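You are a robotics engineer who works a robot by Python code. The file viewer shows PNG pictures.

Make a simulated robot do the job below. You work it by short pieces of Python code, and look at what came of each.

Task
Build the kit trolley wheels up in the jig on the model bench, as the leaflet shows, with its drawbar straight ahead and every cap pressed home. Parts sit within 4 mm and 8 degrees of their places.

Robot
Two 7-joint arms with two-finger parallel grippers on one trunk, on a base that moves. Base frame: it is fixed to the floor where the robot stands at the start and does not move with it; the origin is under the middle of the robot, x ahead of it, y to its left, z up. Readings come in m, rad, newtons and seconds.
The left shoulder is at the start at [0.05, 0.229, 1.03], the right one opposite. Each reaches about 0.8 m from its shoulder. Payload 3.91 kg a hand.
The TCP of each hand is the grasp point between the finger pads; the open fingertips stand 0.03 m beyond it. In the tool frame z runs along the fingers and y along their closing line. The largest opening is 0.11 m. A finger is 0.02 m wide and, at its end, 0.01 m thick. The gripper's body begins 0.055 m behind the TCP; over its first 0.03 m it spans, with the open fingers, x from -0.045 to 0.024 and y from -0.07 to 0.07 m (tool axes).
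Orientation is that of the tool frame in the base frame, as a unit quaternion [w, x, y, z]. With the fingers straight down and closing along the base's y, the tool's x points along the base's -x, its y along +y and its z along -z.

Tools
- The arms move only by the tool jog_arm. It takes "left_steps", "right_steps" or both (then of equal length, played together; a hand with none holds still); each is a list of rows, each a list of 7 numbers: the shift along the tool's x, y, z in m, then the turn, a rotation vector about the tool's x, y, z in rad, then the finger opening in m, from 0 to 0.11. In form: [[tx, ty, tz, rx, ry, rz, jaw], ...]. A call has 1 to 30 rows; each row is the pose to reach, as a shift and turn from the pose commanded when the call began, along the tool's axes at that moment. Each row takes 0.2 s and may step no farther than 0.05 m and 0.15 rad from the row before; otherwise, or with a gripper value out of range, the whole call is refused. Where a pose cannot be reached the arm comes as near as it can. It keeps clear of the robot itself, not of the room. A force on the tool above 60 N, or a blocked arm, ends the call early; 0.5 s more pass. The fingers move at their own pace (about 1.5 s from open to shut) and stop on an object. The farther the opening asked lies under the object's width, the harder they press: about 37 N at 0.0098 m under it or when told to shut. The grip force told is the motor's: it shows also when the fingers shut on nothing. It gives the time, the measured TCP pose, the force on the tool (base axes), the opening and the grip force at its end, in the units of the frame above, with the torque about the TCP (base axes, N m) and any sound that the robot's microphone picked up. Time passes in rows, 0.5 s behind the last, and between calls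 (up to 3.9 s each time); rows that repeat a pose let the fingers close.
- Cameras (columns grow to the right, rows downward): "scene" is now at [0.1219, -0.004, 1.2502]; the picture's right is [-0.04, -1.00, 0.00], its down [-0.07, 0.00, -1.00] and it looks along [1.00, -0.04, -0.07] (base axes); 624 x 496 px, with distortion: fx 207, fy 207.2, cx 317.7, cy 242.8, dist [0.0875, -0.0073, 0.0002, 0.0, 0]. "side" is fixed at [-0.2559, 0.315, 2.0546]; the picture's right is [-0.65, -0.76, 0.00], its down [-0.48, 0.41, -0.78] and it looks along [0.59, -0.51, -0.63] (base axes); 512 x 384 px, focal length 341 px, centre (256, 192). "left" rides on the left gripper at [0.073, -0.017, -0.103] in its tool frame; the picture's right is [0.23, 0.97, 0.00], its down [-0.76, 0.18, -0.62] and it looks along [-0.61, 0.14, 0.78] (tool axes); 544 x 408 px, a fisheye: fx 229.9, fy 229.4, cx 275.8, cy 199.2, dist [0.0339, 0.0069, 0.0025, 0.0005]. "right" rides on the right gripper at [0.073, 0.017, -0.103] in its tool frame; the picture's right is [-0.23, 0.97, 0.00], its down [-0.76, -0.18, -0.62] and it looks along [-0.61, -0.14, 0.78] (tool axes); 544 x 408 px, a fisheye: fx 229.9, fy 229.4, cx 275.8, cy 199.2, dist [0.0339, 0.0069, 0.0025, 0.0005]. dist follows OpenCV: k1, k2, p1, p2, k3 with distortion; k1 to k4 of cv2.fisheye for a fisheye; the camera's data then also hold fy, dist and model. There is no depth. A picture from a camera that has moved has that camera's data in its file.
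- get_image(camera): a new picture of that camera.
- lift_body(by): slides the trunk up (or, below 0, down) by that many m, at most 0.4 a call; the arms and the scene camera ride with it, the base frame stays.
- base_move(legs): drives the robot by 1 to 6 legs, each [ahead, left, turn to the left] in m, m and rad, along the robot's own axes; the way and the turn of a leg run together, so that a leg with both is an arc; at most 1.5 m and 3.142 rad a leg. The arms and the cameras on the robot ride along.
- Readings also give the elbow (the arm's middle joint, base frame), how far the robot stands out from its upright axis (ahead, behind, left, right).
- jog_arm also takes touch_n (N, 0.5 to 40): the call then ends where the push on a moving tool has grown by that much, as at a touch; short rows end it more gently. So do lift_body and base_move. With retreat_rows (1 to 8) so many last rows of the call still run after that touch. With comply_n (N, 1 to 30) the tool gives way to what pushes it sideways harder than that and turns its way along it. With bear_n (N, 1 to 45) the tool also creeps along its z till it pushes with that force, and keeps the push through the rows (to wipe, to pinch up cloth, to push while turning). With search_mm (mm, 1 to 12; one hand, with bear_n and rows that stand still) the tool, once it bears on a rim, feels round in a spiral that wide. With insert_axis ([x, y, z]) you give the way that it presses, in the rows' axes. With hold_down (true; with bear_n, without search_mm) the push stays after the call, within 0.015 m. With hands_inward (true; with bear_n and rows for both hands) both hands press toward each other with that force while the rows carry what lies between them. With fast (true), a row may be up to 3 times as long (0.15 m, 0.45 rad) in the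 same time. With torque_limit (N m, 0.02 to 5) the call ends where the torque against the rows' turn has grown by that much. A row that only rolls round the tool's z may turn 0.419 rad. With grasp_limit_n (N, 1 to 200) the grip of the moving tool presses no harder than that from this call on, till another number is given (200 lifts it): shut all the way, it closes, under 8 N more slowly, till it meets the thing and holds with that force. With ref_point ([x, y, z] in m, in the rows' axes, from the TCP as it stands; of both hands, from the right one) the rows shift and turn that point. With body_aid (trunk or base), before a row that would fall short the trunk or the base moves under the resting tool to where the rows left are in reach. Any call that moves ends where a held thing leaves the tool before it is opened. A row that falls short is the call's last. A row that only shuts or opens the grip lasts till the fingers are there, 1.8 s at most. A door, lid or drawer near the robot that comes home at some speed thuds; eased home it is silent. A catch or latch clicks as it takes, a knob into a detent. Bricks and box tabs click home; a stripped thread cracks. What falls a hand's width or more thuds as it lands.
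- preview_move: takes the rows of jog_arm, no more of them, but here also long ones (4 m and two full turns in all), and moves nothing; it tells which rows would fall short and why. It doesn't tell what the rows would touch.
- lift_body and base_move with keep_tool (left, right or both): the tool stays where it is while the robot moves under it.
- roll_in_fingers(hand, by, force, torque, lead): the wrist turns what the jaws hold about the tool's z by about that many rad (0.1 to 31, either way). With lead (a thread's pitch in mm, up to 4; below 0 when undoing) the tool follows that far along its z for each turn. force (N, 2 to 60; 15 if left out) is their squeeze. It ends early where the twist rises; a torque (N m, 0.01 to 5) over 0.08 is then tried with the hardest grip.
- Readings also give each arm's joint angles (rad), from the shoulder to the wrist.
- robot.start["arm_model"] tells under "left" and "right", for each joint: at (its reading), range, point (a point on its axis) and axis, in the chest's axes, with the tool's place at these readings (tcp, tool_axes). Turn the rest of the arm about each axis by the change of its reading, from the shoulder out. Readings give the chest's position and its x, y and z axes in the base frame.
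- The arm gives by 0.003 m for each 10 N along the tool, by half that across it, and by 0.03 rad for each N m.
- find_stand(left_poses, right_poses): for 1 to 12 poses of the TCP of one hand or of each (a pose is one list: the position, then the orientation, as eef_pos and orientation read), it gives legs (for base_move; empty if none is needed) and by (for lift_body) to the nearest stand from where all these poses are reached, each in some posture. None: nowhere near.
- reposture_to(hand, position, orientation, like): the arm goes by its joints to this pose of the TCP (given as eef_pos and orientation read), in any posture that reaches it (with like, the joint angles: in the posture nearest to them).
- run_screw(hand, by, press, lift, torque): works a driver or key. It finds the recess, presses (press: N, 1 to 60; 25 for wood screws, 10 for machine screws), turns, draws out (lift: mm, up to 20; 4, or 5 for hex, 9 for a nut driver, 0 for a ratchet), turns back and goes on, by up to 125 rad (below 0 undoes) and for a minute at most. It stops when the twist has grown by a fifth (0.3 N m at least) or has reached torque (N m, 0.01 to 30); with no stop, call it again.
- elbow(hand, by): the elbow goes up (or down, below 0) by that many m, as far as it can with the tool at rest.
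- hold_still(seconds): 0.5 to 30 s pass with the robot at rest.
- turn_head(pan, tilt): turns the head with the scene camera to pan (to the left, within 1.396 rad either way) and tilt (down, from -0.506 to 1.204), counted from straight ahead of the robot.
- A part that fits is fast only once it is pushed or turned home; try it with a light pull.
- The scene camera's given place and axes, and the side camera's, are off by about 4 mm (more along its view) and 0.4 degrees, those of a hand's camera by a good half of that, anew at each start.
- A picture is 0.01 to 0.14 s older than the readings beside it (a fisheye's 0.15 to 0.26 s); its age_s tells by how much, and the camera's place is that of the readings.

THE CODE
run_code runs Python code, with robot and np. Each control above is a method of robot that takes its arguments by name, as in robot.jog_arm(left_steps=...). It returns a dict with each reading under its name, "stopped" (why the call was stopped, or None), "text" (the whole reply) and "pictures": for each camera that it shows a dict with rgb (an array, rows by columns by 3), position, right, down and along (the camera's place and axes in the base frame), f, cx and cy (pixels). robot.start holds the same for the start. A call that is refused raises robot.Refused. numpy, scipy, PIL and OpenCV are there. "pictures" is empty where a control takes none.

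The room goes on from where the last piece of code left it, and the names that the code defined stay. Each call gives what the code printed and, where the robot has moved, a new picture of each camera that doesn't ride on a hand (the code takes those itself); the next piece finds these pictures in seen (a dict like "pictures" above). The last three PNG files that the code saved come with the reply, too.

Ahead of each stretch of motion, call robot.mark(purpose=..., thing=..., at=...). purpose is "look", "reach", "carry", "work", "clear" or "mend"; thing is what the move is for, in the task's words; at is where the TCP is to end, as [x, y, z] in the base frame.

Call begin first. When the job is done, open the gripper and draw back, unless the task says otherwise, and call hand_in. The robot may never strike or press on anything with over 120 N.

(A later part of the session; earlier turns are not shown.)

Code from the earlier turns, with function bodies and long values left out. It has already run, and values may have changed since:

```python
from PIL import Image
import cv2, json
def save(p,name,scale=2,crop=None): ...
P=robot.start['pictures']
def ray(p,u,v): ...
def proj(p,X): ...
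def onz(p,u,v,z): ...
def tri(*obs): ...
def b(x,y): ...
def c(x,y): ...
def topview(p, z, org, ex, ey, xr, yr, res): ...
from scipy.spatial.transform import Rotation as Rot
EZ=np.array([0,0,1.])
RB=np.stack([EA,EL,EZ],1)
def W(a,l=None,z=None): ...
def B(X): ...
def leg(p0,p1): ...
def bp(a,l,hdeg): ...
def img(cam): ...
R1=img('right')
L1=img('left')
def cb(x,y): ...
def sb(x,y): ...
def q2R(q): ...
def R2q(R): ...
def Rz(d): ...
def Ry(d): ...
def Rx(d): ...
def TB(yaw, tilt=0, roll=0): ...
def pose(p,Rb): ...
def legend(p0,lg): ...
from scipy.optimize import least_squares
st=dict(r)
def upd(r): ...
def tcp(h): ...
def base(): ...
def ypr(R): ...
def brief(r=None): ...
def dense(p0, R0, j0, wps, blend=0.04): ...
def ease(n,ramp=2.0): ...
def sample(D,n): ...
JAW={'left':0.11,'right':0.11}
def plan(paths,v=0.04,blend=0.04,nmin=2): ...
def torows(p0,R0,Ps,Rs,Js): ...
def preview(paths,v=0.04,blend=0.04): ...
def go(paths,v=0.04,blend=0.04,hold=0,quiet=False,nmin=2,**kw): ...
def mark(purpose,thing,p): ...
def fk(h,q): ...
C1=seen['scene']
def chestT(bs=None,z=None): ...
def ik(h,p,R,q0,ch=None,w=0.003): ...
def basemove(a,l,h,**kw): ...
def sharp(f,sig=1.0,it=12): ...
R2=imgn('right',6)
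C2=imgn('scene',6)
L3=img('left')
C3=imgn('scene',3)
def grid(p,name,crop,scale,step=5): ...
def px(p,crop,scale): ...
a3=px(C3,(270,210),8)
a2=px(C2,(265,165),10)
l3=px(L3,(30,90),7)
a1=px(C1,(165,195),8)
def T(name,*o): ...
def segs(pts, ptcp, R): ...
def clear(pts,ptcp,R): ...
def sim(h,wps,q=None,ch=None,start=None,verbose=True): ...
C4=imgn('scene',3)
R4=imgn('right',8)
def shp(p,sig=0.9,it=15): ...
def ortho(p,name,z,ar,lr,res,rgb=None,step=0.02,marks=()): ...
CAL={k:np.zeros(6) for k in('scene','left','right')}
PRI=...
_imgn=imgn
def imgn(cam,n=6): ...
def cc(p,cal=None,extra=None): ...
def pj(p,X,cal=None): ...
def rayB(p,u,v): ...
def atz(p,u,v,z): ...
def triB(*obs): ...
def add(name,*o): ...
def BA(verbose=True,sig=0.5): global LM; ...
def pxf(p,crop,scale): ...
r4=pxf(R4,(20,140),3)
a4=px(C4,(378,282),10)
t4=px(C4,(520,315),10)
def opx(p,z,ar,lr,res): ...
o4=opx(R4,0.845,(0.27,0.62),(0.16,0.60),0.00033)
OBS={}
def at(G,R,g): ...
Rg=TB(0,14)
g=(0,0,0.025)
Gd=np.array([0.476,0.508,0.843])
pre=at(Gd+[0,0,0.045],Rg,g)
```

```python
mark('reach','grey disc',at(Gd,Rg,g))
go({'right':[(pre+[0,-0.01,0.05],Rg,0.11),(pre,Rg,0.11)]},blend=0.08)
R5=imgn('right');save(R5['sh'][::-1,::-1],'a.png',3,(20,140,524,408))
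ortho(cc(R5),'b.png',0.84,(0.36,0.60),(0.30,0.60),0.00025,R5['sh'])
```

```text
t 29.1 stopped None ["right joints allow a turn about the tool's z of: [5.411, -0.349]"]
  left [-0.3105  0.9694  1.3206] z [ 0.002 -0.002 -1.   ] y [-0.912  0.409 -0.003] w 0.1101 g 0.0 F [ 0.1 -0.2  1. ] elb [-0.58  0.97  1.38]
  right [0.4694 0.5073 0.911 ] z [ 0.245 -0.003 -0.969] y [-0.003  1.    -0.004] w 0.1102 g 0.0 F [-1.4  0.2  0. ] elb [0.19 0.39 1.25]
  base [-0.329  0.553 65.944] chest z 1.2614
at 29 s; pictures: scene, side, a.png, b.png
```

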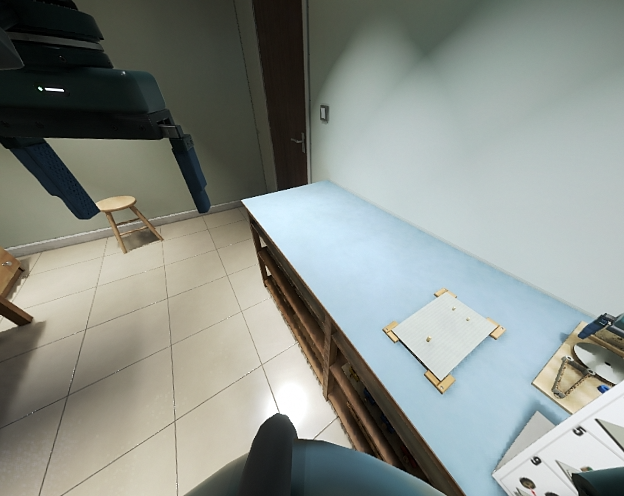

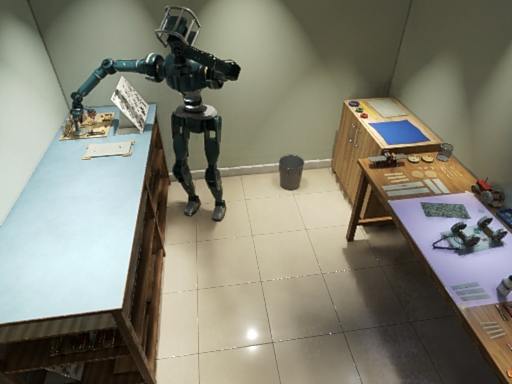

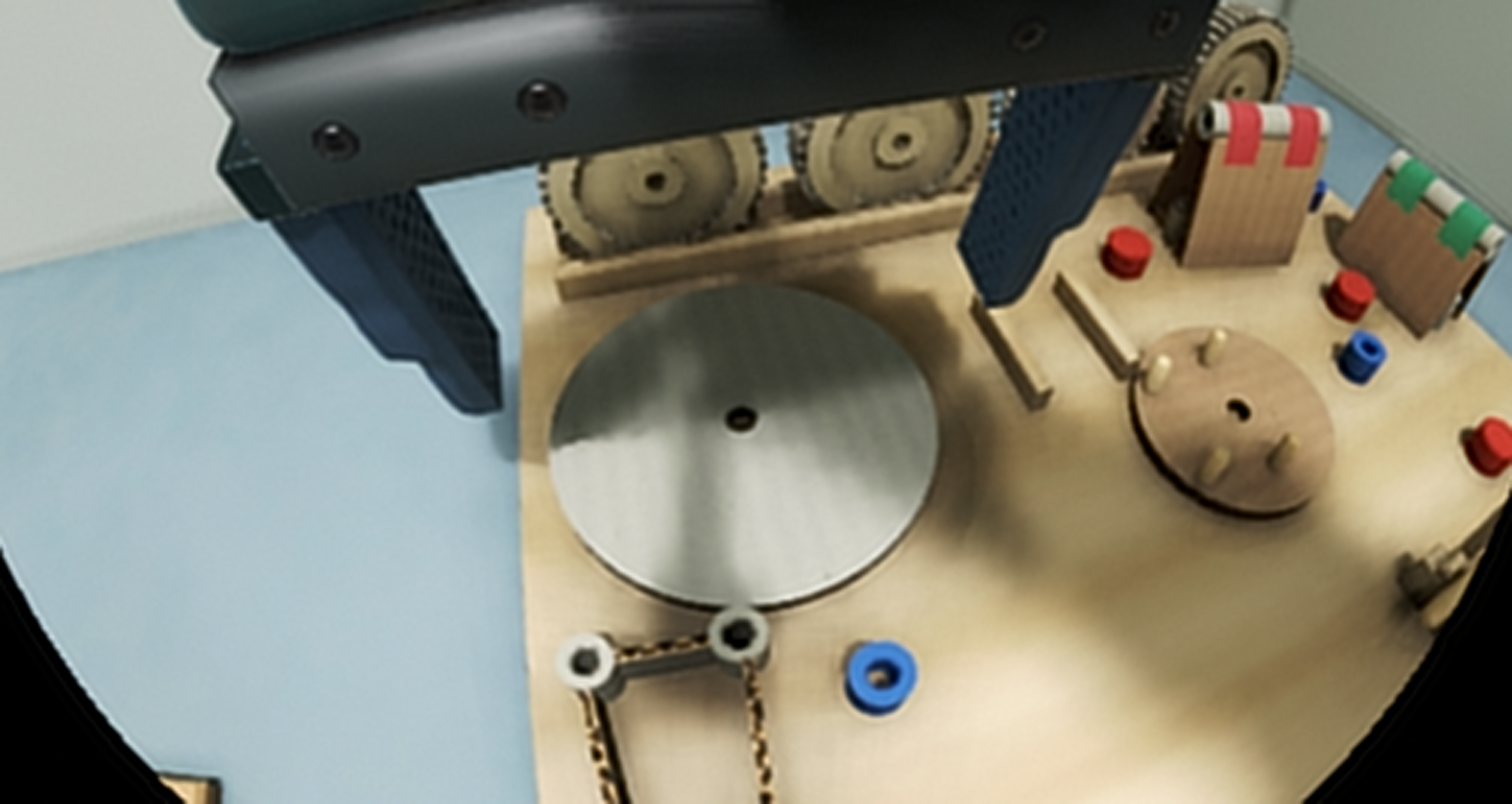

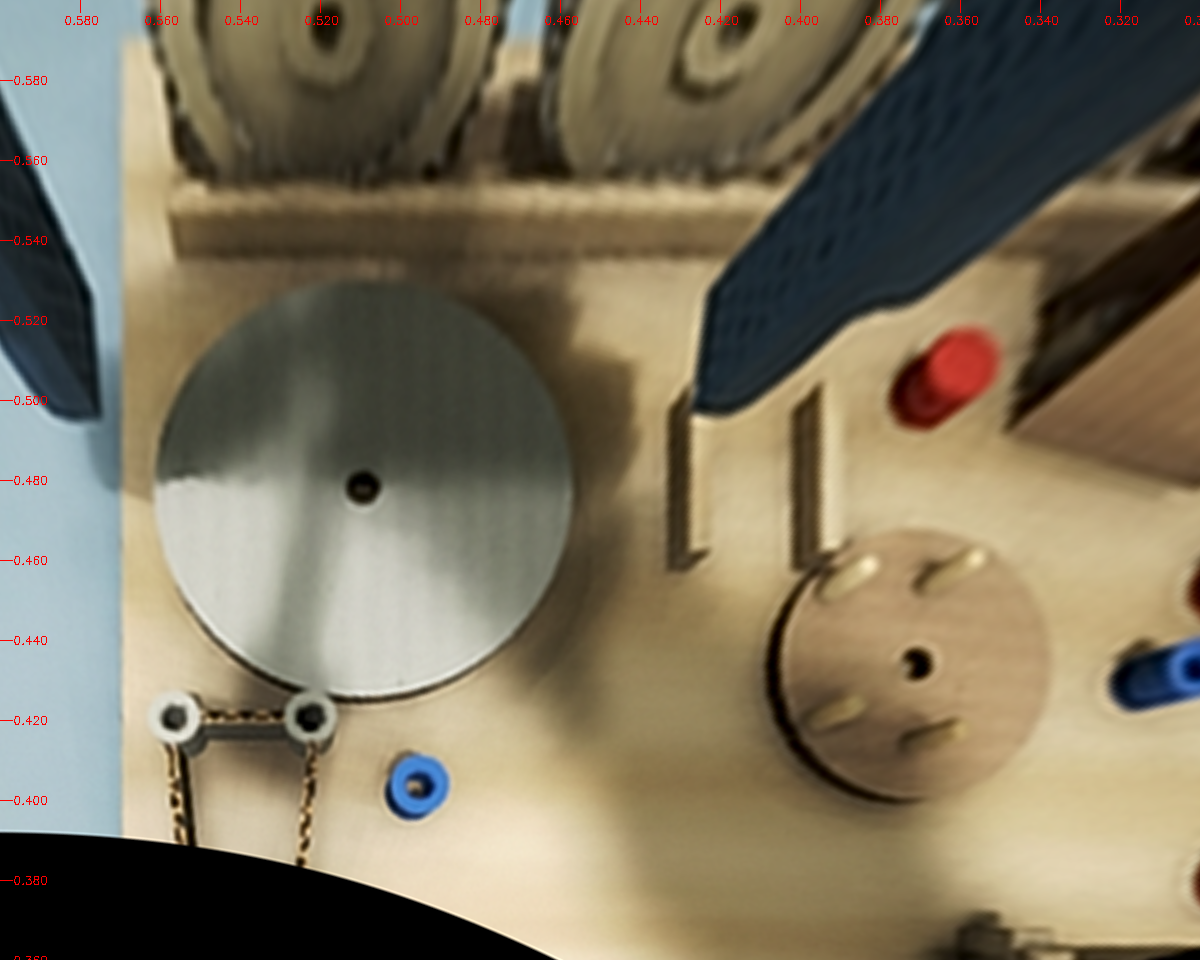

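```python
r5=pxf(R5,(20,140),3)
o5=opx(cc(R5),0.84,(0.36,0.60),(0.30,0.60),0.00025)
def O5(x,y): return (R5,*o5(x,y)[1:])
add('disc',O5(363,488));add('sl1',O5(174,717));add('sl2',O5(311,717));add('b1',O5(419,785));add('wood',O5(917,664))
add('w1',r5(655,180));add('w2',r5(901,141));add('w4',r5(1238,91))
add('red2',o4(740,348),r5(1130,243));add('red3',o4(981,508),r5(1355,286));add('b3',o4(910,581),r5(1367,347));add('red4',o4(980,742),r5(1496,437))
add('pg1',o4(647,504),O5(868,567));add('pg2',o4(726,500),O5(974,558));add('pg3',o4(637,608),O5(855,707));add('pg4',o4(714,627),O5(955,727))
BA()
def toolray(p,u,v):
    o,d=rayB(p,u,v);t,R=p['tcp'];return R.T@(o-t),R.T@d
def toolat(p,u,v,ax,val):
    o,d=toolray(p,u,v);return o+d*(val-o[ax])/d[ax]
for xy in [(501,408),(498,335),(989,307),(958,245)]:
    print(toolat(*r5(*xy),2,0.03))
# disc rim
for xy in [(155,490),(572,490),(363,281),(363,694)]:
    print(atz(*O5(*xy),LM['disc'][2]))
```

```text
scene [ 2.4  1.9  7.1 -1.8  0.8 -1. ] +- [1.7 2.4 1.6 2.1 2.7 1.9]
left [1.2 0.3 0.7 0.3 3.6 0.8] +- [1.8 1.9 2.5 2.9 3.  2.9]
right [-1.4  2.3 -3.2 -8.3  0.3 -2.3] +- [1.8 2.1 2.2 3.9 2.6 2.8]
pFL        [0.11   0.8309 0.8285] [2.3 1.6 3.7] [0.5, 0.3, 0.6, 0.1, 0.2]
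pFR        [0.1113 0.681  0.8264] [2.3 1.3 3.4] [0.2, 0.4, 0.1, 0.4, 0.4]
pBR        [0.3831 0.681  0.8292] [2.5 1.8 2.7] [0.1, 0.2, 0.4, 0.2, 0.1]
sFL        [0.0987 0.84   0.8256] [2.3 1.6 3.7] [0.2, 0.3, 0.2, 0.2]
sFR        [0.0982 0.6718 0.8268] [2.1 1.2 3.3] [0.2, 0.2, 0.2, 0.2, 0.6]
sBR        [0.3933 0.6721 0.8259] [2.5 1.9 2.8] [0.7, 0.3, 0.2, 0.3]
kbase      [0.1702 0.7555 0.8305] [3.6 1.6 4.1] [0.1, 0.2, 0.2, 0.2]
disc       [0.4787 0.508  0.8423] [2.5 2.  2.6] [0.5, 0.4, 0.4, 0.1, 0.5, 0.4]
sl1        [0.421  0.5553 0.8423] [2.3 1.8 2.7] [0.2, 0.6, 0.3]
sl2        [0.4212 0.5211 0.8415] [2.3 1.9 2.7] [0.1, 0.5, 0.3]
w1         [0.5601 0.518  0.8668] [6.2 2.1 4.4] [0.1, 0.3, 0.5, 0.3]
w2         [0.562  0.43   0.8652] [2.5 2.2 2.3] [0.3, 0.6, 0.1, 0.3, 0.2]
w3         [0.5599 0.3423 0.8667] [5.5 2.8 6.3] [0.3, 0.1]
w4         [0.5614 0.2535 0.8657] [2.5 2.8 2.5] [0.6, 0.5, 0.2]
b1         [0.405  0.4933 0.8375] [2.1 1.9 2.5] [0.2, 0.3, 0.2, 0.6, 0.2]
wood       [0.4386 0.3588 0.8317] [2.2 2.2 2.6] [0.4, 0.1, 0.1]
yel        [0.3321 0.4896 0.8369] [2.2 1.9 2.6] [0.2, 0.1, 0.5]
red1       [0.3214 0.4411 0.8358] [2.2 1.9 3.2] [0.2, 0.1]
red2       [0.5151 0.3511 0.8363] [2.3 2.3 2.5] [0.0, 0.0]
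red3       [0.4607 0.2678 0.8364] [2.2 2.5 2.8] [0.4, 0.3]
b3         [0.4351 0.2926 0.8372] [2.2 2.3 2.7] [0.5, 0.3]
red4       [0.3809 0.2671 0.8349] [2.2 2.3 2.9] [1.2, 0.6]
pg1        [0.4572 0.3839 0.8449] [2.2 2.2 2.5] [0.2, 0.1]
pg2        [0.4593 0.3574 0.8446] [2.2 2.2 2.6] [0.2, 0.1]
pg3        [0.4225 0.3873 0.8448] [2.1 2.1 2.6] [0.0, 0.0]
pg4        [0.4177 0.361  0.8433] [2.1 2.1 2.6] [0.8, 0.4]
[0.0104 0.0548 0.03  ]
[-0.008   0.0548  0.03  ]
[ 0.0102 -0.0586  0.03  ]
[-0.0086 -0.0583  0.03  ]
[0.4778 0.5602 0.8423]
[0.4779 0.4557 0.8423]
[0.5305 0.5081 0.8423]
[0.4266 0.5082 0.8423]
at 29 s; pictures: none, as the robot has not moved
```

```python
def zooms(items,name,half=14,scale=14,cols=4):
    ims=[]
    for p,u,v in items:
        src=p['sh'] if 'sh' in p else p['rgb']
        n=2*half*scale
        xs=(u+(np.arange(n)-n/2+.5)/scale).astype(np.float32);ys=(v+(np.arange(n)-n/2+.5)/scale).astype(np.float32)
        X,Y=np.meshgrid(xs,ys);im=cv2.remap(src,X,Y,cv2.INTER_CUBIC).copy()
        cv2.drawMarker(im,(n//2,n//2),(255,0,255),cv2.MARKER_CROSS,11,1)
        cv2.putText(im,'%.1f,%.1f'%(u,v),(3,12),0,.45,(255,0,0));cv2.rectangle(im,(0,0),(n-1,n-1),(255,255,255),1);ims.append(im)
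    while len(ims)%cols and len(ims)>cols: ims.append(np.zeros_like(ims[0]))
    Image.fromarray(np.vstack([np.hstack(ims[i:i+cols]) for i in range(0,len(ims),cols)])).save(name)
R2['cam']='right';R2['sh']=shp(R2)
fc=[r5(*xy)[1:] for xy in [(501,408),(498,335),(989,307),(958,245)]]
zooms([(R5,*c_) for c_ in fc]+[(R2,*c_) for c_ in fc],'a.png',half=12,scale=15)
```

```text
at 29 s; pictures: a.png
```

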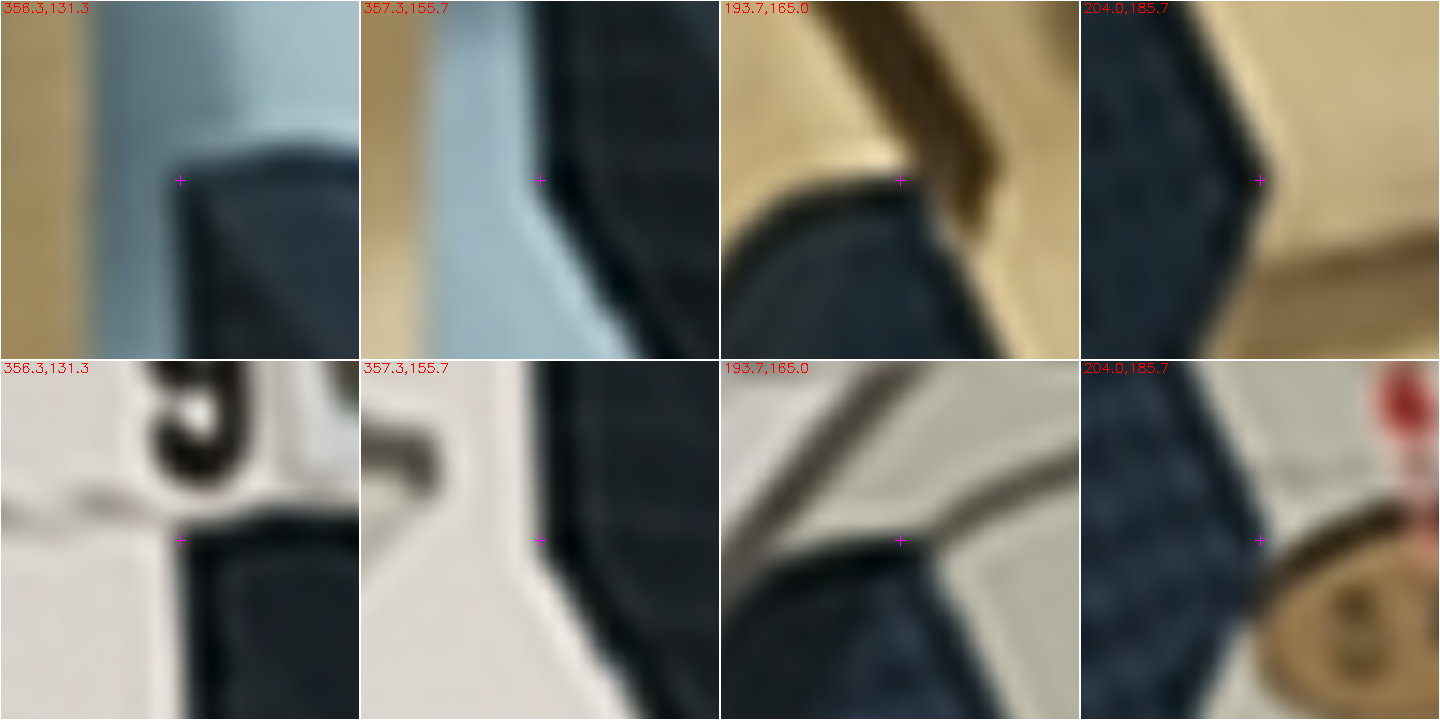

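```python
from scipy.sparse import lil_matrix
def camR(p):
    Rc=np.stack([p['right'],p['down'],p['along']],1);U,_,Vt=np.linalg.svd(Rc);return U@Vt
NOM={}
for h,sg in(('right',1),('left',-1)):
    az=np.array([0.9738,0.2275*sg,0]);az/=np.linalg.norm(az);th=np.radians(38.55)
    al=-np.sin(th)*az+np.cos(th)*EZ;ri=np.array([-az[1],az[0],0]);NOM[h]=np.stack([ri,np.cross(al,ri),al],1)
R4['tcp']=(np.array([0.409,0.3907,1.0402]),None)
t,R=R5['tcp'];print(R.T@RB.T@camR(R5)-NOM['right'],R.T@(B(R5['position'])-t))
CAMT={'right':R.T@(B(R5['position'])-t)};CAMT['left']=CAMT['right']*[1,-1,1]
def toolcam(h,cal=None):
    p=dict(R5 if h=='right' else L3);p['position']=CAMT[h];p['right'],p['down'],p['along']=NOM[h].T;p['cam']=h
    return cc(p,cal)
FING={'right':[((1,1,0.1102),(356.0,129.8)),((-1,1,0.1102),(357.0,156.2)),((1,-1,0.1102),(195.2,164.3)),((-1,-1,0.1102),(204.9,185.4))],'left':[]}
FT=np.array([0.01,0.03,0.0]);PX={}
def BA(verbose=True,sig=0.4,show=None):
    global LM,FT
    names=[n for n in OBS if len(OBS[n])>1];cams=list(CAL);pics={}
    for i,n in enumerate(names):
        for p,u,v in OBS[n]: pics.setdefault(id(p),(p,[]))[1].append((i,u,v))
    pl=[(p,np.array(o)) for p,o in pics.values()];nl=len(names);i1=21+3*nl
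    x=np.r_[np.concatenate([CAL[c_] for c_ in cams]),FT,np.concatenate([triB(*OBS[n])[0] for n in names]),np.zeros(6*len(pl))]
    PS=np.r_[[0.0004]*3,[0.0012]*3]
    def fhead(x):
        cal={c_:x[6*i:6*i+6] for i,c_ in enumerate(cams)};ft=x[18:21]
        out=[cal[c_]/PRI[c_] for c_ in cams]+[(ft-[0.01,0.03,0])/[0.001,0.001,0.0005]]
        for h in FING:
            for (sx,sy,w),uv in FING[h]: out.append((proj(toolcam(h,cal),[sx*ft[0],sy*(w/2+ft[2]),ft[1]])[0]-uv)/0.5)
        return np.concatenate(out)
    def fpic(x,k):
        p,o=pl[k];ci=cams.index(p['cam']);e=x[i1+6*k:i1+6*k+6];X=x[21:i1].reshape(-1,3)
        return np.r_[((proj(cc(p,{p['cam']:x[6*ci:6*ci+6]},e),W(X[o[:,0].astype(int)]))-o[:,1:])/sig).ravel(),e/PS]
    def nj(f,x,idx):
        r0=f(x);J=np.zeros((len(r0),len(x)))
        for i in idx:
            y=x.copy();y[i]+=1e-6;J[:,i]=(f(y)-r0)/1e-6
        return r0,J
    for it in range(6):
        rs=[nj(fhead,x,range(21))]
        for k,(p,o) in enumerate(pl):
            ci=cams.index(p['cam']);idx=list(range(6*ci,6*ci+6))+list(range(i1+6*k,i1+6*k+6))+[21+3*int(i)+j for i in set(o[:,0]) for j in range(3)]
            rs.append(nj(lambda y:fpic(y,k),x,idx))
        r_=np.concatenate([a for a,_ in rs]);J=np.vstack([b_ for _,b_ in rs]);w=1/np.sqrt(np.maximum(1,np.abs(r_)/2))
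        J=J*w[:,None];x=x-np.linalg.solve(J.T@J,J.T@(r_*w))
    sd=np.sqrt(np.diag(np.linalg.inv(J.T@J)));FT=x[18:21]
    for i,c_ in enumerate(cams):
        CAL[c_]=x[6*i:6*i+6]
        if verbose: print(c_,(CAL[c_]*1000).round(1),'+-',(sd[6*i:6*i+6]*1000).round(1))
    LM={n:x[21+3*i:24+3*i] for i,n in enumerate(names)}
    for k,(p,o) in enumerate(pl): p['ex']=x[i1+6*k:i1+6*k+6]
    if verbose:
        print('finger',FT,fhead(x)[21:].round(1))
        for i,n in enumerate(names):
            if show is None or n in show: print('%-8s'%n,LM[n],(sd[21+3*i:24+3*i]*1000).round(1),[round(float(np.linalg.norm(proj(cc(p,None,p['ex']),W(LM[n]))[0]-[u,v])),1) for p,u,v in OBS[n]])
BA()
def toolray(p,u,v):
    return ray(toolcam(p['cam']),u,v)
for xy in [(155,490),(572,490),(363,281),(363,694)]:
    print(atz(*O5(*xy),LM['disc'][2]))
```

```text
[[ 0.0017 -0.0019  0.0017]
 [ 0.0004  0.0019  0.0004]
 [ 0.0014  0.0018  0.0014]] [ 0.0734  0.0176 -0.1025]
scene [ 1.6  0.9  7.4 -3.5  0.3 -1.4] +- [1.9 2.2 1.5 2.5 2.1 1.8]
left [ 1.6  0.4  0.8  0.4  4.5 -0.1] +- [1.6 1.8 2.3 2.9 2.4 2.6]
right [ 0.5  2.8 -0.8 -5.2 -2.  -2.2] +- [0.5 0.8 1.2 3.  2.6 1.9]
finger [0.0096 0.03   0.0002] [-0.3  1.   0.4 -0.3 -0.7 -0.9  0.8  0.2]
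pFL      [0.1097 0.8318 0.8286] [2.1 1.  3. ] [0.4, 0.4, 0.6, 0.2, 0.1]
pFR      [0.1114 0.682  0.8262] [2.  0.8 2.8] [0.2, 0.4, 0.2, 0.3, 0.4]
pBR      [0.3846 0.6821 0.8275] [1.3 0.8 1.8] [0.1, 0.2, 0.4, 0.2, 0.0]
sFL      [0.0984 0.8409 0.8255] [2.1 1.1 3.1] [0.2, 0.3, 0.1, 0.2]
sFR      [0.0982 0.6728 0.8266] [1.9 0.8 2.7] [0.2, 0.2, 0.2, 0.3, 0.5]
sBR      [0.3947 0.6731 0.8242] [1.3 0.8 1.8] [0.6, 0.2, 0.3, 0.3]
kbase    [0.1701 0.7565 0.8303] [3.  1.  3.4] [0.1, 0.3, 0.3, 0.2]
disc     [0.4801 0.5088 0.8414] [1.3 0.5 1.8] [0.4, 0.3, 0.3, 0.2, 0.3, 0.2]
sl1      [0.4229 0.5562 0.8409] [1.  0.6 1.8] [0.1, 0.3, 0.2]
sl2      [0.423  0.522  0.8405] [1.  0.5 1.8] [0.1, 0.2, 0.1]
w1       [0.5648 0.5183 0.8633] [4.4 0.7 3.2] [0.1, 0.2, 0.2, 0.2]
w2       [0.5623 0.4311 0.8645] [1.6 0.7 1.6] [0.3, 0.5, 0.2, 0.2, 0.1]
w3       [0.5599 0.3441 0.8667] [4.2 1.6 4.9] [0.1, 0.0]
w4       [0.5616 0.2554 0.8651] [1.6 1.4 1.8] [0.4, 0.1, 0.1]
b1       [0.4067 0.4942 0.8363] [1.  0.5 1.7] [0.1, 0.2, 0.2, 0.4, 0.2]
wood     [0.4396 0.3602 0.8313] [1.1 0.9 1.7] [0.4, 0.2, 0.2]
yel      [0.3336 0.4906 0.8356] [1.  0.7 1.8] [0.2, 0.1, 0.3]
red1     [0.3229 0.4422 0.8345] [1.  0.7 2.4] [0.4, 0.1]
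red2     [0.5156 0.3526 0.8359] [1.4 1.  1.8] [0.2, 0.1]
red3     [0.4613 0.2697 0.8361] [1.2 1.3 1.9] [0.2, 0.1]
b3       [0.436  0.2944 0.8369] [1.1 1.1 1.8] [0.3, 0.2]
red4     [0.3818 0.2693 0.8349] [1.1 1.2 1.8] [0.7, 0.5]
pg1      [0.4582 0.3853 0.8444] [1.1 0.8 1.7] [0.2, 0.2]
pg2      [0.4603 0.3589 0.8441] [1.1 0.9 1.7] [0.1, 0.1]
pg3      [0.4237 0.3886 0.8443] [1.  0.8 1.6] [0.0, 0.0]
pg4      [0.4188 0.3626 0.8429] [1.  0.9 1.7] [0.6, 0.4]
[0.4796 0.5612 0.8414]
[0.4796 0.457  0.8414]
[0.532  0.5091 0.8414]
[0.4286 0.5094 0.8414]
at 29 s; pictures: none, as the robot has not moved
```

```python
def grip(h,jaw,force=None,rows=1,**kw):
    if force is not None: kw['grasp_limit_n']=force
    r=upd(robot.jog_arm(**{h+'_steps':[[0,0,0,0,0,0,jaw]]*rows},**kw));JAW[h]=jaw;brief(r);return r
def brief(r=None,hs=None):
    if r is not None:
        keys=('time_s','left_','right_','trunk','robot x','stands','chest','head pan','right joints','left joints')
        ex=[l for l in r['text'].split('\n') if not l.startswith(keys)]
        print('t',r.get('time_s'),'stopped',r['stopped'],ex if ex else '')
    for h in (hs or SHOW):
        p,R=tcp(h);print(' ',h,p,*ypr(R),'w',st[h+'_width'],'g',st[h+'_grasp_force'],'F',(np.array(st[h+'_force'])@RB).round(1),'elb',B(st[h+'_elbow']).round(2))
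SHOW=['right']
Gd=np.array([0.480,0.509,0.840])
r=go({'right':[(at(Gd+[0,0,0.02],Rg,g),Rg,0.11),(at(Gd,Rg,g),Rg,0.11)]},v=0.01,blend=0.02,touch_n=4)
if not r['stopped']:
    grip('right',0.0,10)
    R6=imgn('right');save(R6['sh'][::-1,::-1],'a.png',3,(20,140,524,408))
```

```text
t 31.7 stopped None 
  right [0.4745 0.5101 0.865 ] z [ 0.239  0.002 -0.971] y [0.002 1.    0.002] w 0.1102 g 0.0 F [1.2 0.3 0.2] elb [0.2  0.43 1.23]
t 32.4 stopped None 
  right [0.4746 0.5102 0.8651] z [ 0.239  0.002 -0.971] y [0.002 1.    0.002] w 0.1035 g 9.5 F [ 0.3  0.4 -1.1] elb [0.2  0.43 1.23]
at 32 s; pictures: scene, side, a.png
```

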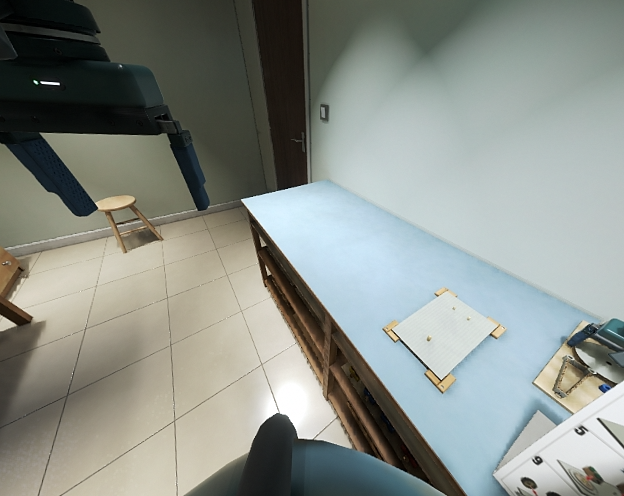

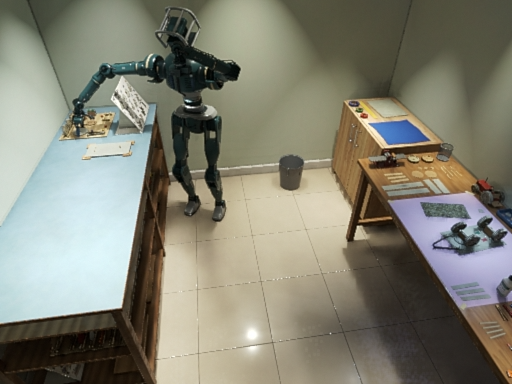

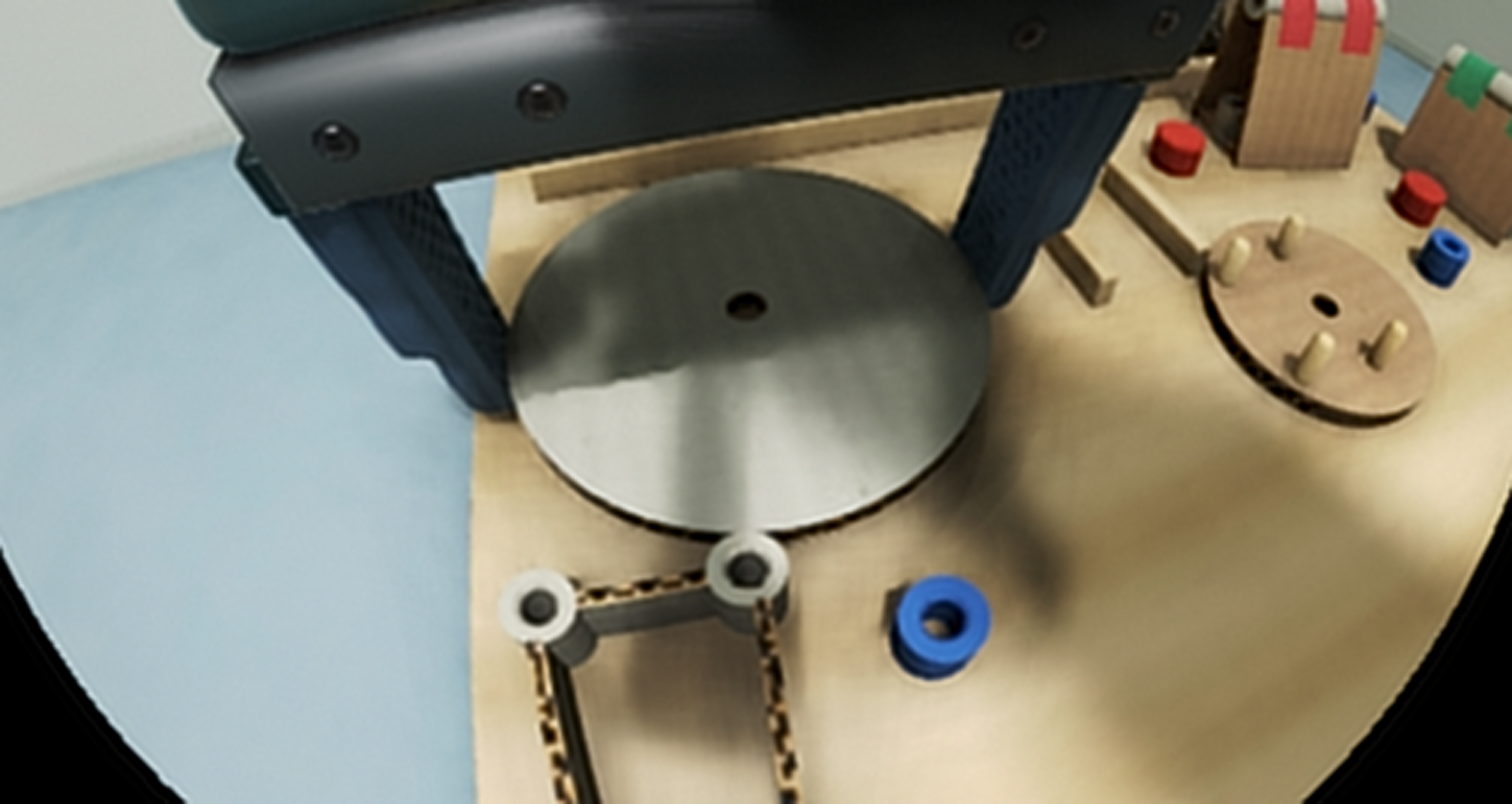

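```python
r6=pxf(R6,(20,140),3)
def blob(p,u,v,rad=6,dark=True,ch=None):
    f=p['f32'];g_=f.mean(2) if ch is None else f@np.array(ch,np.float32)
    for it in range(3):
        s=8;n=int(2*rad*s)
        xs=(u+(np.arange(n)-n/2+.5)/s).astype(np.float32);ys=(v+(np.arange(n)-n/2+.5)/s).astype(np.float32)
        X,Y=np.meshgrid(xs,ys);w=cv2.remap(g_.astype(np.float32),X,Y,cv2.INTER_CUBIC);w=-w if dark else w
        rr=np.hypot(X-u,Y-v);bg=np.median(w[(rr>rad*.85)&(rr<rad)]);pk=np.percentile(w[rr<rad*.6],85)
        m=(w>(bg+pk)/2)&(rr<rad);u,v=float(X[m].mean()),float(Y[m].mean())
    return (p,u,v)
def ptool(p):
    # tool pose from the picture's camera data
    R=RB.T@camR(p)@NOM[p['cam']].T;return B(p['position'])-R@CAMT[p['cam']],R
add('sl1',blob(*r6(539,607),rad=9));add('sl2',blob(*r6(747,569),rad=9));add('b1',r6(943,619));add('wood',blob(*r6(1325,305),rad=7))
add('pg1',r6(1240,245));add('pg2',r6(1295,222));add('pg3',r6(1324,342));add('pg4',r6(1399,329));add('red2',r6(1178,135));add('red3',r6(1423,184));add('b3',r6(1450,243))
BA(show=['disc','sl1','sl2','b1','wood','pg1','pg2','pg3','pg4','red2','red3','b3'])
hd=blob(*r6(746,305),rad=10);X=atz(*hd,LM['disc'][2]);t,R=ptool(R6);gd=R.T@(X-t);print(hd[1:],X,gd,t,tcp('right')[0])
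Rh=R.T@EZ;print('disc normal in tool',Rh)
KP=np.array([0.170,0.7565,0.850])
Rp=TB(-35,14);dirp=Rz(-35)@[1,0,0]
hov=at(KP+0.045*dirp+[0,0,0.035],Rp,gd)
p0=tcp('right')[0]
wps=[(p0+[0.002,0,0.02],Rg,0),(p0+[-0.01,0.01,0.09],Rg,0),(hov+[0.06,-0.03,0.04],Rp,0),(hov,Rp,0)]
sim('right',wps+[(at(KP,Rp,gd),Rp)])
```

```text
scene [ 1.7  0.8  7.3 -3.7  0.  -1.3] +- [1.9 2.2 1.4 2.5 2.1 1.7]
left [ 1.5  0.4  0.8  0.5  4.6 -0.1] +- [1.6 1.8 2.3 2.9 2.4 2.6]
right [ 0.4  2.9 -0.7 -4.2 -1.6 -2.1] +- [0.4 0.8 1.2 2.7 2.4 1.9]
finger [0.0096 0.03   0.0001] [-0.3  1.   0.4 -0.4 -0.7 -0.8  0.8  0.3]
disc     [0.4798 0.5089 0.8415] [1.2 0.5 1.7] [0.4, 0.3, 0.3, 0.2, 0.3, 0.3]
sl1      [0.4226 0.5563 0.8411] [1.  0.5 1.7] [0.2, 0.3, 0.1, 0.1]
sl2      [0.4227 0.5223 0.8403] [1.  0.4 1.7] [0.2, 0.3, 0.2, 0.3]
b1       [0.4065 0.4942 0.8367] [0.9 0.4 1.6] [0.2, 0.3, 0.3, 0.4, 0.3, 0.3]
wood     [0.4393 0.3604 0.8314] [1.  0.8 1.5] [0.4, 0.3, 0.0, 0.2]
red2     [0.5155 0.3531 0.8361] [1.2 0.9 1.5] [0.0, 0.4, 0.3]
red3     [0.4611 0.2706 0.8371] [1.1 1.1 1.6] [0.4, 0.3, 0.4]
b3       [0.4356 0.2952 0.8378] [1.  1.  1.5] [0.3, 0.4, 0.2]
pg1      [0.4583 0.3853 0.8439] [1.  0.7 1.4] [0.2, 0.4, 0.3]
pg2      [0.4602 0.3588 0.8436] [1.  0.8 1.4] [0.1, 0.4, 0.3]
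pg3      [0.4239 0.3887 0.844 ] [0.9 0.7 1.4] [0.1, 0.4, 0.4]
pg4      [0.418  0.3632 0.8441] [0.9 0.8 1.4] [0.4, 1.0, 0.5]
(274.71551513671875, 165.44259643554688) [0.4799 0.509  0.8415] [-0.0014 -0.0005  0.0234] [0.4729 0.5095 0.8639] [0.4746 0.5102 0.8651]
disc normal in tool [-0.2412  0.0036 -0.9705]
right err 0.0000 {'leaf': 0.058, 'wall': 0.262, 'back': 0.184, 'bench': 0.092} q [ 1.4   1.06 -2.02  1.79 -1.95  1.22 -0.5 ] elb [0.21 0.55 1.22]
at 32 s; pictures: none, as the robot has not moved
```

```python
for i in range(3):
    x=robot.get_image(camera='right');p=x['pictures']['right']
    print(list(x.keys()) if i==0 else '',x.get('time_s'),x.get('right_eef_pos'),x.get('right_orientation'),p['position'],p['along'])
print(R6['position'],R6['along'],st['right_eef_pos'],st['right_orientation'],st['right_joint angles'])
print(x['text'])
c_,Rc=chestT();t,R,_=fk('right',st['right_joint angles']);print(c_+Rc@t)
for p in (R5,R6):
    t,R=p['tcp'];print(R.T@(B(p['position'])-t),Rot.from_matrix(NOM['right'].T@R.T@RB.T@camR(p)).as_rotvec())
for h,p in (('right',P['right']),('left',P['left'])):
    t=np.array(robot.start[h+'_eef_pos']);R=q2R(robot.start[h+'_orientation']);print(R.T@(p['position']-t),Rot.from_matrix(NOM[h].T@R.T@camR(p)).as_rotvec())
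```

```text
['stopped', 'text', 'taken', 'pictures'] None None None [ 2.1106 -0.2145  0.9457] [ 0.5354  0.5809 -0.6131]
 None None None [ 2.1106 -0.2145  0.9457] [ 0.5354  0.5809 -0.6131]
 None None None [ 2.1106 -0.2145  0.9457] [ 0.5354  0.5809 -0.6131]
[ 2.1106 -0.2145  0.9457] [ 0.5354  0.5809 -0.6131] [2.177, -0.141, 0.8651] [0.105, -0.478, 0.87, 0.059] [1.351, 1.428, -2.258, 0.906, -1.079, 0.66, -2.63]
taken
[0.4732 0.51   0.8657]
[ 0.0734  0.0176 -0.1025] [ 0.0022  0.     -0.0023]
[ 0.0755  0.0168 -0.1016] [-0.0019  0.0001  0.0022]
[ 0.0738  0.0156 -0.1021] [-0.001   0.0006  0.0005]
[ 0.0736 -0.0179 -0.1032] [-0.0006 -0.0002 -0.0018]
at 32 s; pictures: none, as the robot has not moved
```

```python
CAMT={'right':np.array([0.07303,0.01706,-0.103]),'left':np.array([0.07303,-0.01706,-0.103])}
BA(show=['disc']);print([(p['ex']*1000).round(1) for p in (R4,R5,R6)])
X=atz(*hd,LM['disc'][2]);t,R=ptool(R6);gd=R.T@(X-t);print(gd)
mark('carry','grey disc onto the king pin',at(KP,Rp,gd))
go({'right':wps},blend=0.05)
R7=imgn('right');save(R7['sh'][::-1,::-1],'a.png',3,(20,140,524,408))
C7=imgn('scene',3);save(C7,'b.png',8,(378,262,512,400))
print(ptool(R7)[0],hov)
```

```text
scene [ 1.7  1.1  7.6 -3.7 -0.5 -1.4] +- [1.9 2.2 1.4 2.5 2.1 1.7]
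left [ 1.6  0.3  0.9  0.7  5.  -0.1] +- [1.6 1.8 2.3 2.9 2.4 2.6]
right [ 0.8  2.3 -0.8 -4.2 -1.5 -2.2] +- [0.4 0.8 1.2 2.7 2.4 1.9]
finger [0.0096 0.0299 0.0002] [-0.3  1.   0.4 -0.4 -0.7 -0.9  0.8  0.2]
disc     [0.4794 0.5095 0.8412] [1.2 0.5 1.7] [0.4, 0.3, 0.3, 0.2, 0.3, 0.3]
[array([ 0.3,  0.1,  0.1, -0.5,  1.7, -2. ]), array([-0.1, -0.1, -0.4,  0.2, -1.8,  0.7]), array([-0.2,  0.1,  0.3, -0.1, -0.2,  0.8])]
[-0.0013 -0.0005  0.0231]
t 35.4 stopped None 
  right [0.1997 0.733  0.9076] z [ 0.203 -0.141 -0.969] y [0.574 0.819 0.001] w 0.1034 g 9.6 F [0.  0.9 0.2] elb [0.21 0.5  1.23]
[0.2001 0.7339 0.9053] [0.2014 0.7352 0.9074]
at 35 s; pictures: scene, side, a.png, b.png
```

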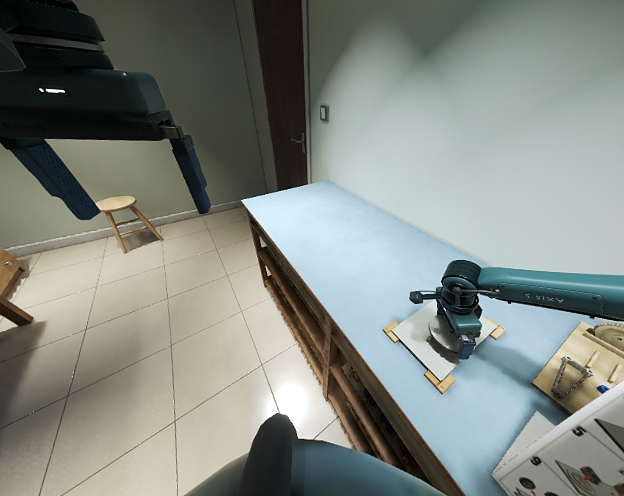

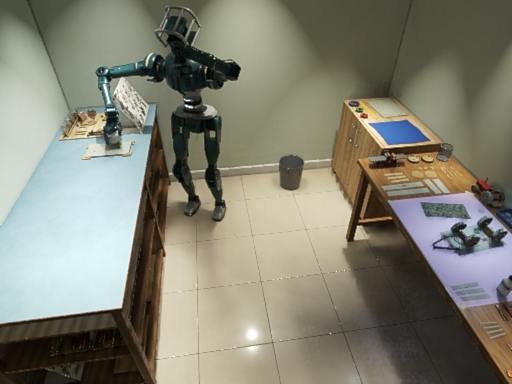

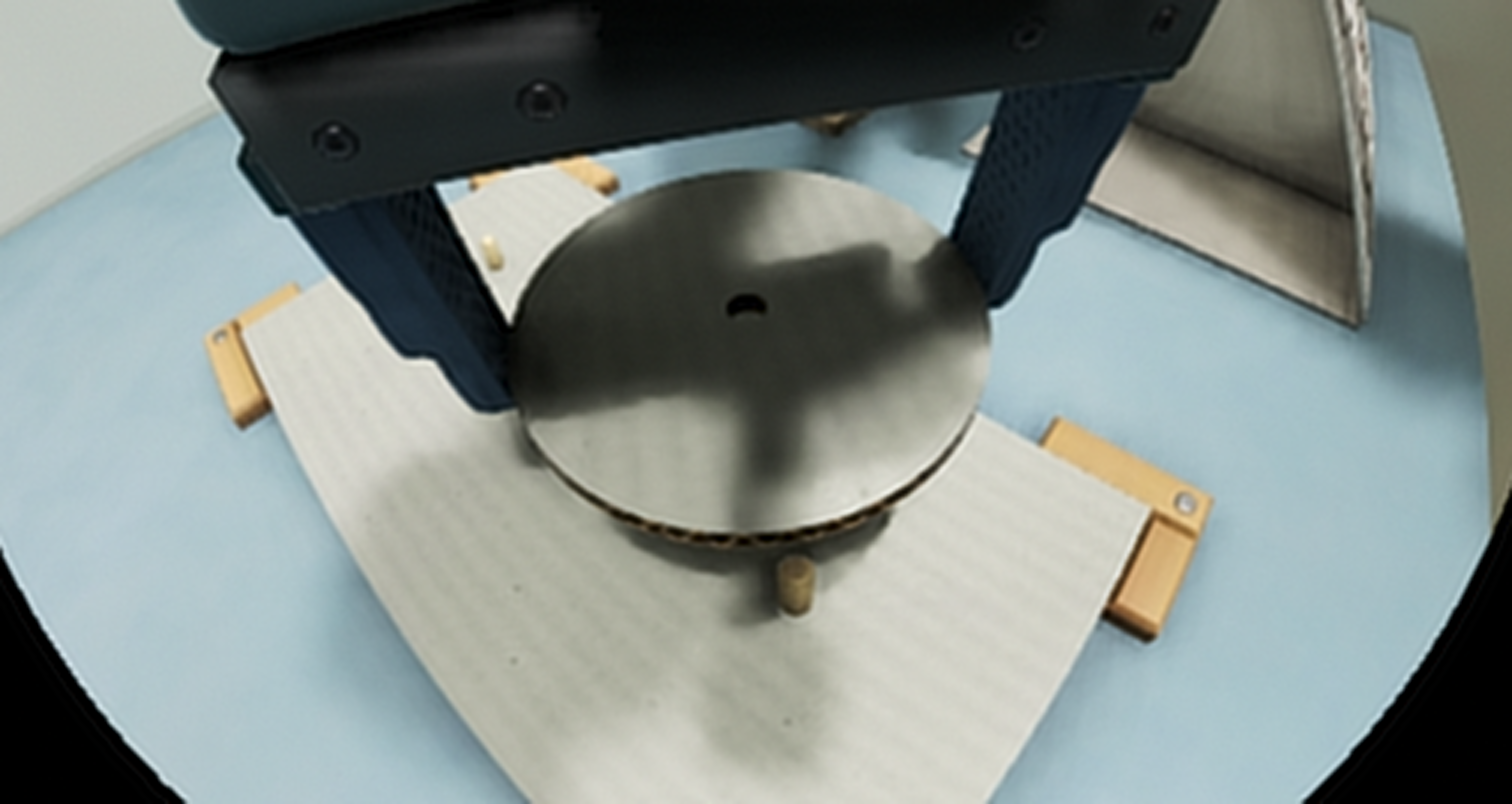

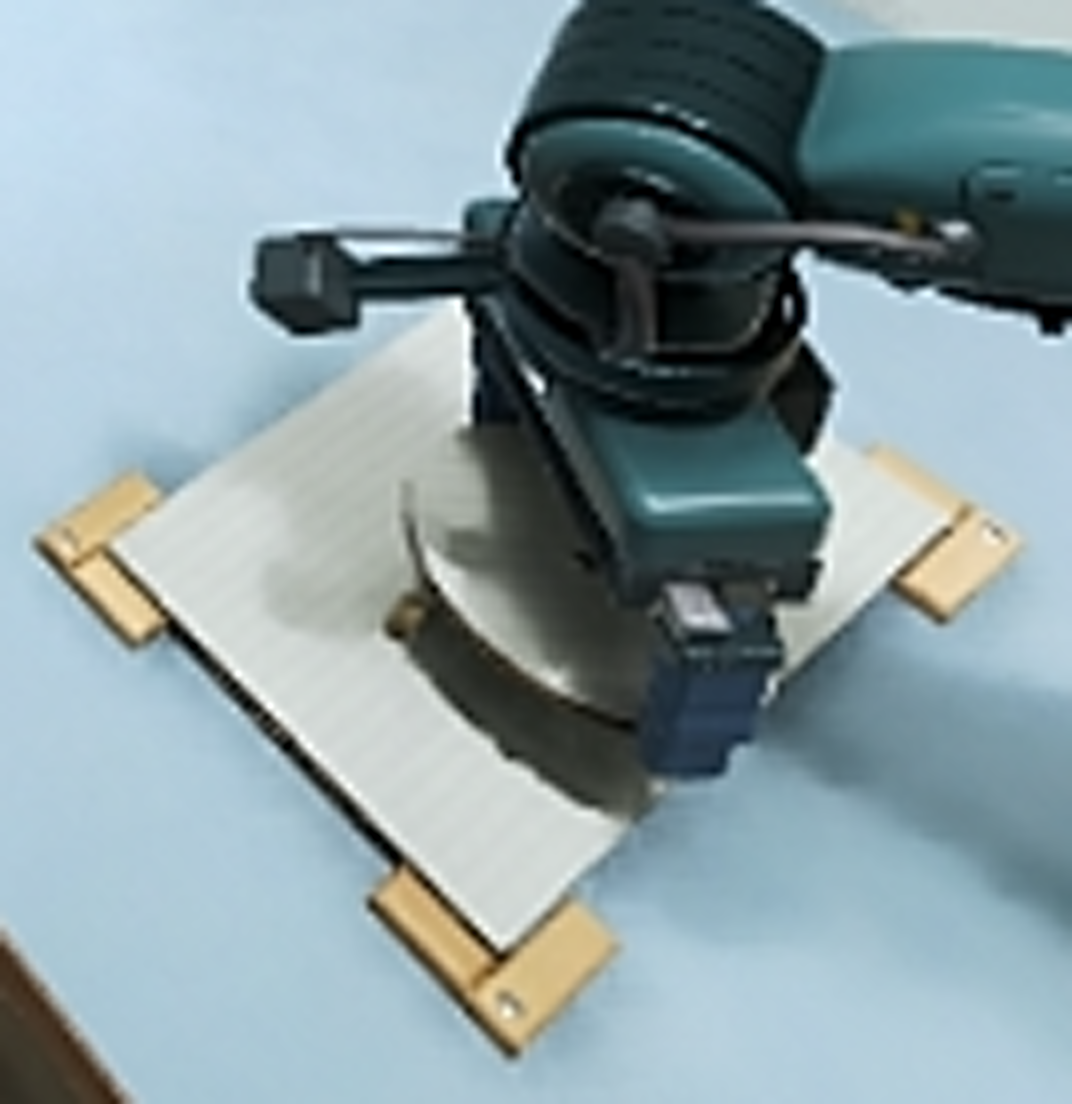

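```python
r7=pxf(R7,(20,140),3)
add('pFR',r7(1148,510));add('sFR',r7(1185,501));add('sBL',r7(220,336),a4(668,70),a2(281,394));add('pBL',r7(242,331),a4(692,101),a3(226,336))
add('kbase',r7(796,600));add('ktop',r7(796,568),a4(517,549),a3(318,611),a2(431,692),a1(444,352))
add('rpL',r7(495,262),a4(754,272));add('rpLt',r7(489,240),a4(770,251))
BA(show=['pFR','pFL','pBR','pBL','sFR','sBL','kbase','ktop','rpL','rpLt','disc'])
zooms([(R7,*proj(cc(R7,None,R7['ex']),W(LM[n]))[0]) for n in('kbase','ktop')]+[(R7,*hd[1:]),(R6,*hd[1:])],'a.png',half=14,scale=12)
print(R7['ex'])
```

```text
scene [ 1.3  2.6  7.5 -3.  -0.4 -2.3] +- [1.5 1.7 1.3 2.2 1.8 1.6]
left [ 2.1 -0.2  0.3  1.2  5.4 -0.8] +- [1.5 1.8 2.2 2.8 2.4 2.4]
right [ 1.1  2.2 -0.8 -4.5 -2.9 -2.9] +- [0.4 0.7 1.  2.6 2.3 1.7]
finger [0.0096 0.0299 0.0002] [-0.4  1.1  0.2 -0.3 -0.9 -0.9  0.6  0.2]
pFL      [0.1086 0.8321 0.8276] [1.7 0.9 2.3] [0.4, 0.3, 0.6, 0.2, 0.2]
pFR      [0.1082 0.6826 0.8269] [0.7 0.7 1.3] [0.2, 0.5, 0.5, 0.7, 0.2, 0.5]
pBR      [0.3839 0.6828 0.8266] [1.  0.7 1.4] [0.1, 0.1, 0.4, 0.2, 0.1]
sFR      [0.0985 0.6728 0.8246] [0.7 0.7 1.3] [0.4, 0.2, 0.1, 0.4, 0.5, 0.3]
kbase    [0.1693 0.7571 0.8289] [0.7 0.6 1.5] [0.1, 0.2, 0.3, 0.4, 0.1]
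disc     [0.4797 0.5095 0.8403] [1.1 0.5 1.5] [0.4, 0.3, 0.4, 0.3, 0.3, 0.2]
sBL      [0.3909 0.8404 0.8242] [5.8 1.3 4. ] [0.1, 0.4, 0.9]
pBL      [0.3886 0.8312 0.8218] [6.1 1.2 4.4] [0.3, 0.3, 0.4]
ktop     [0.1701 0.7564 0.8458] [0.7 0.6 1.5] [0.3, 0.4, 0.2, 0.7, 0.4]
rpL      [0.2585 0.7601 0.8874] [2.1 0.8 1.9] [0.2, 3.6]
rpLt     [0.261  0.7588 0.892 ] [2.  0.8 1.8] [0.2, 4.7]
[ 0.0004  0.0003 -0.     -0.0006  0.0002  0.0002]
at 35 s; pictures: a.png
```

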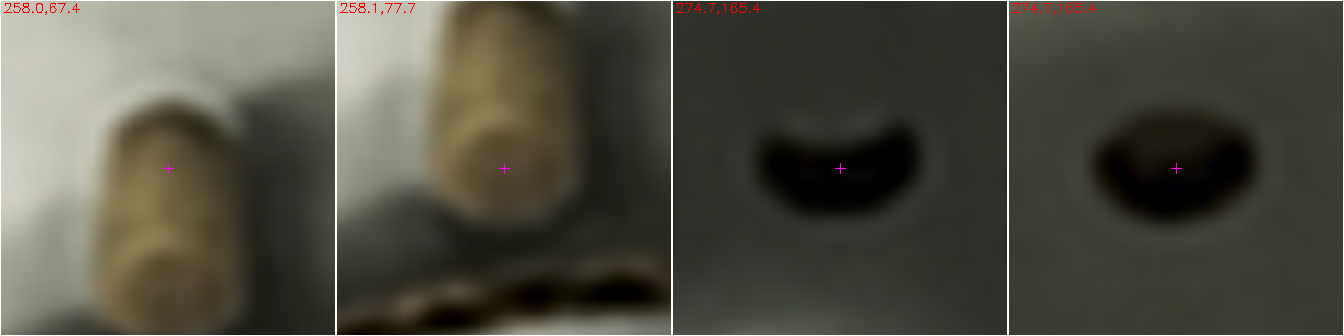

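```python
OBS['rpR']=[r7(495,262),a4(899,377)];OBS['rpRt']=[r7(489,240),a4(914,354)];OBS['rpL']=[a4(754,272),a2(415,470),a1(467,168)];del OBS['rpLt']
BA(show=['pFR','kbase','ktop','rpL','rpR','rpRt','disc'])
for p in (C4,C7,seen['scene']): print(p['position'],p['along'],p['right'])
print(st['chest position'])
g1=cv2.cvtColor(C4['f32'],cv2.COLOR_RGB2GRAY);g2=cv2.cvtColor(C7['f32'],cv2.COLOR_RGB2GRAY)
for sl in ((slice(60,250),slice(230,350)),(slice(300,440),slice(0,250)),(slice(400,490),slice(500,570))):
    a_=g1[sl].copy();b_=g2[sl].copy();print(cv2.findTransformECC(a_,b_,np.eye(2,3,dtype=np.float32),cv2.MOTION_TRANSLATION)[1][:,2])
```

```text
scene [ 1.7  1.5  7.3 -4.  -0.9 -1.7] +- [1.5 1.7 1.3 2.2 1.8 1.6]
left [ 1.9 -0.1  0.6  1.1  5.4 -0.7] +- [1.5 1.8 2.2 2.8 2.4 2.4]
right [ 0.8  2.  -0.3 -5.6 -1.3 -2.4] +- [0.4 0.7 1.  2.6 2.3 1.8]
finger [0.0096 0.03   0.    ] [-0.3  1.   0.3 -0.3 -0.9 -0.9  0.6  0.2]
pFR      [0.1085 0.6827 0.827 ] [0.7 0.7 1.3] [0.2, 0.6, 0.5, 0.7, 0.2, 0.5]
kbase    [0.1692 0.757  0.8296] [0.7 0.6 1.5] [0.1, 0.2, 0.2, 0.3, 0.1]
disc     [0.48   0.5095 0.8403] [1.1 0.5 1.5] [0.4, 0.3, 0.3, 0.2, 0.3, 0.2]
ktop     [0.1699 0.7564 0.8465] [0.7 0.6 1.5] [0.3, 0.5, 0.2, 0.7, 0.3]
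rpL      [0.3307 0.7789 0.8285] [4.5 1.3 3.4] [0.2, 0.3, 0.2]
rpR      [0.3294 0.7356 0.8292] [2.4 0.8 2.2] [0.1, 0.3]
rpRt     [0.3277 0.7355 0.8408] [2.3 0.8 2. ] [0.2, 0.7]
[ 1.6589 -0.6924  1.425 ] [-0.337   0.7214 -0.605 ] [ 0.9061  0.4231 -0.0002]
[ 1.6589 -0.6924  1.4274] [-0.3371  0.7213 -0.605 ] [0.906  0.4234 0.    ]
[ 1.6589 -0.6924  1.4274] [-0.3371  0.7213 -0.605 ] [0.906  0.4234 0.    ]
[1.712, -0.795, 1.2606]
[0.0591 0.2966]
[0.3356 0.0181]
[-4.9543 -1.4028]
at 35 s; pictures: none, as the robot has not moved
```

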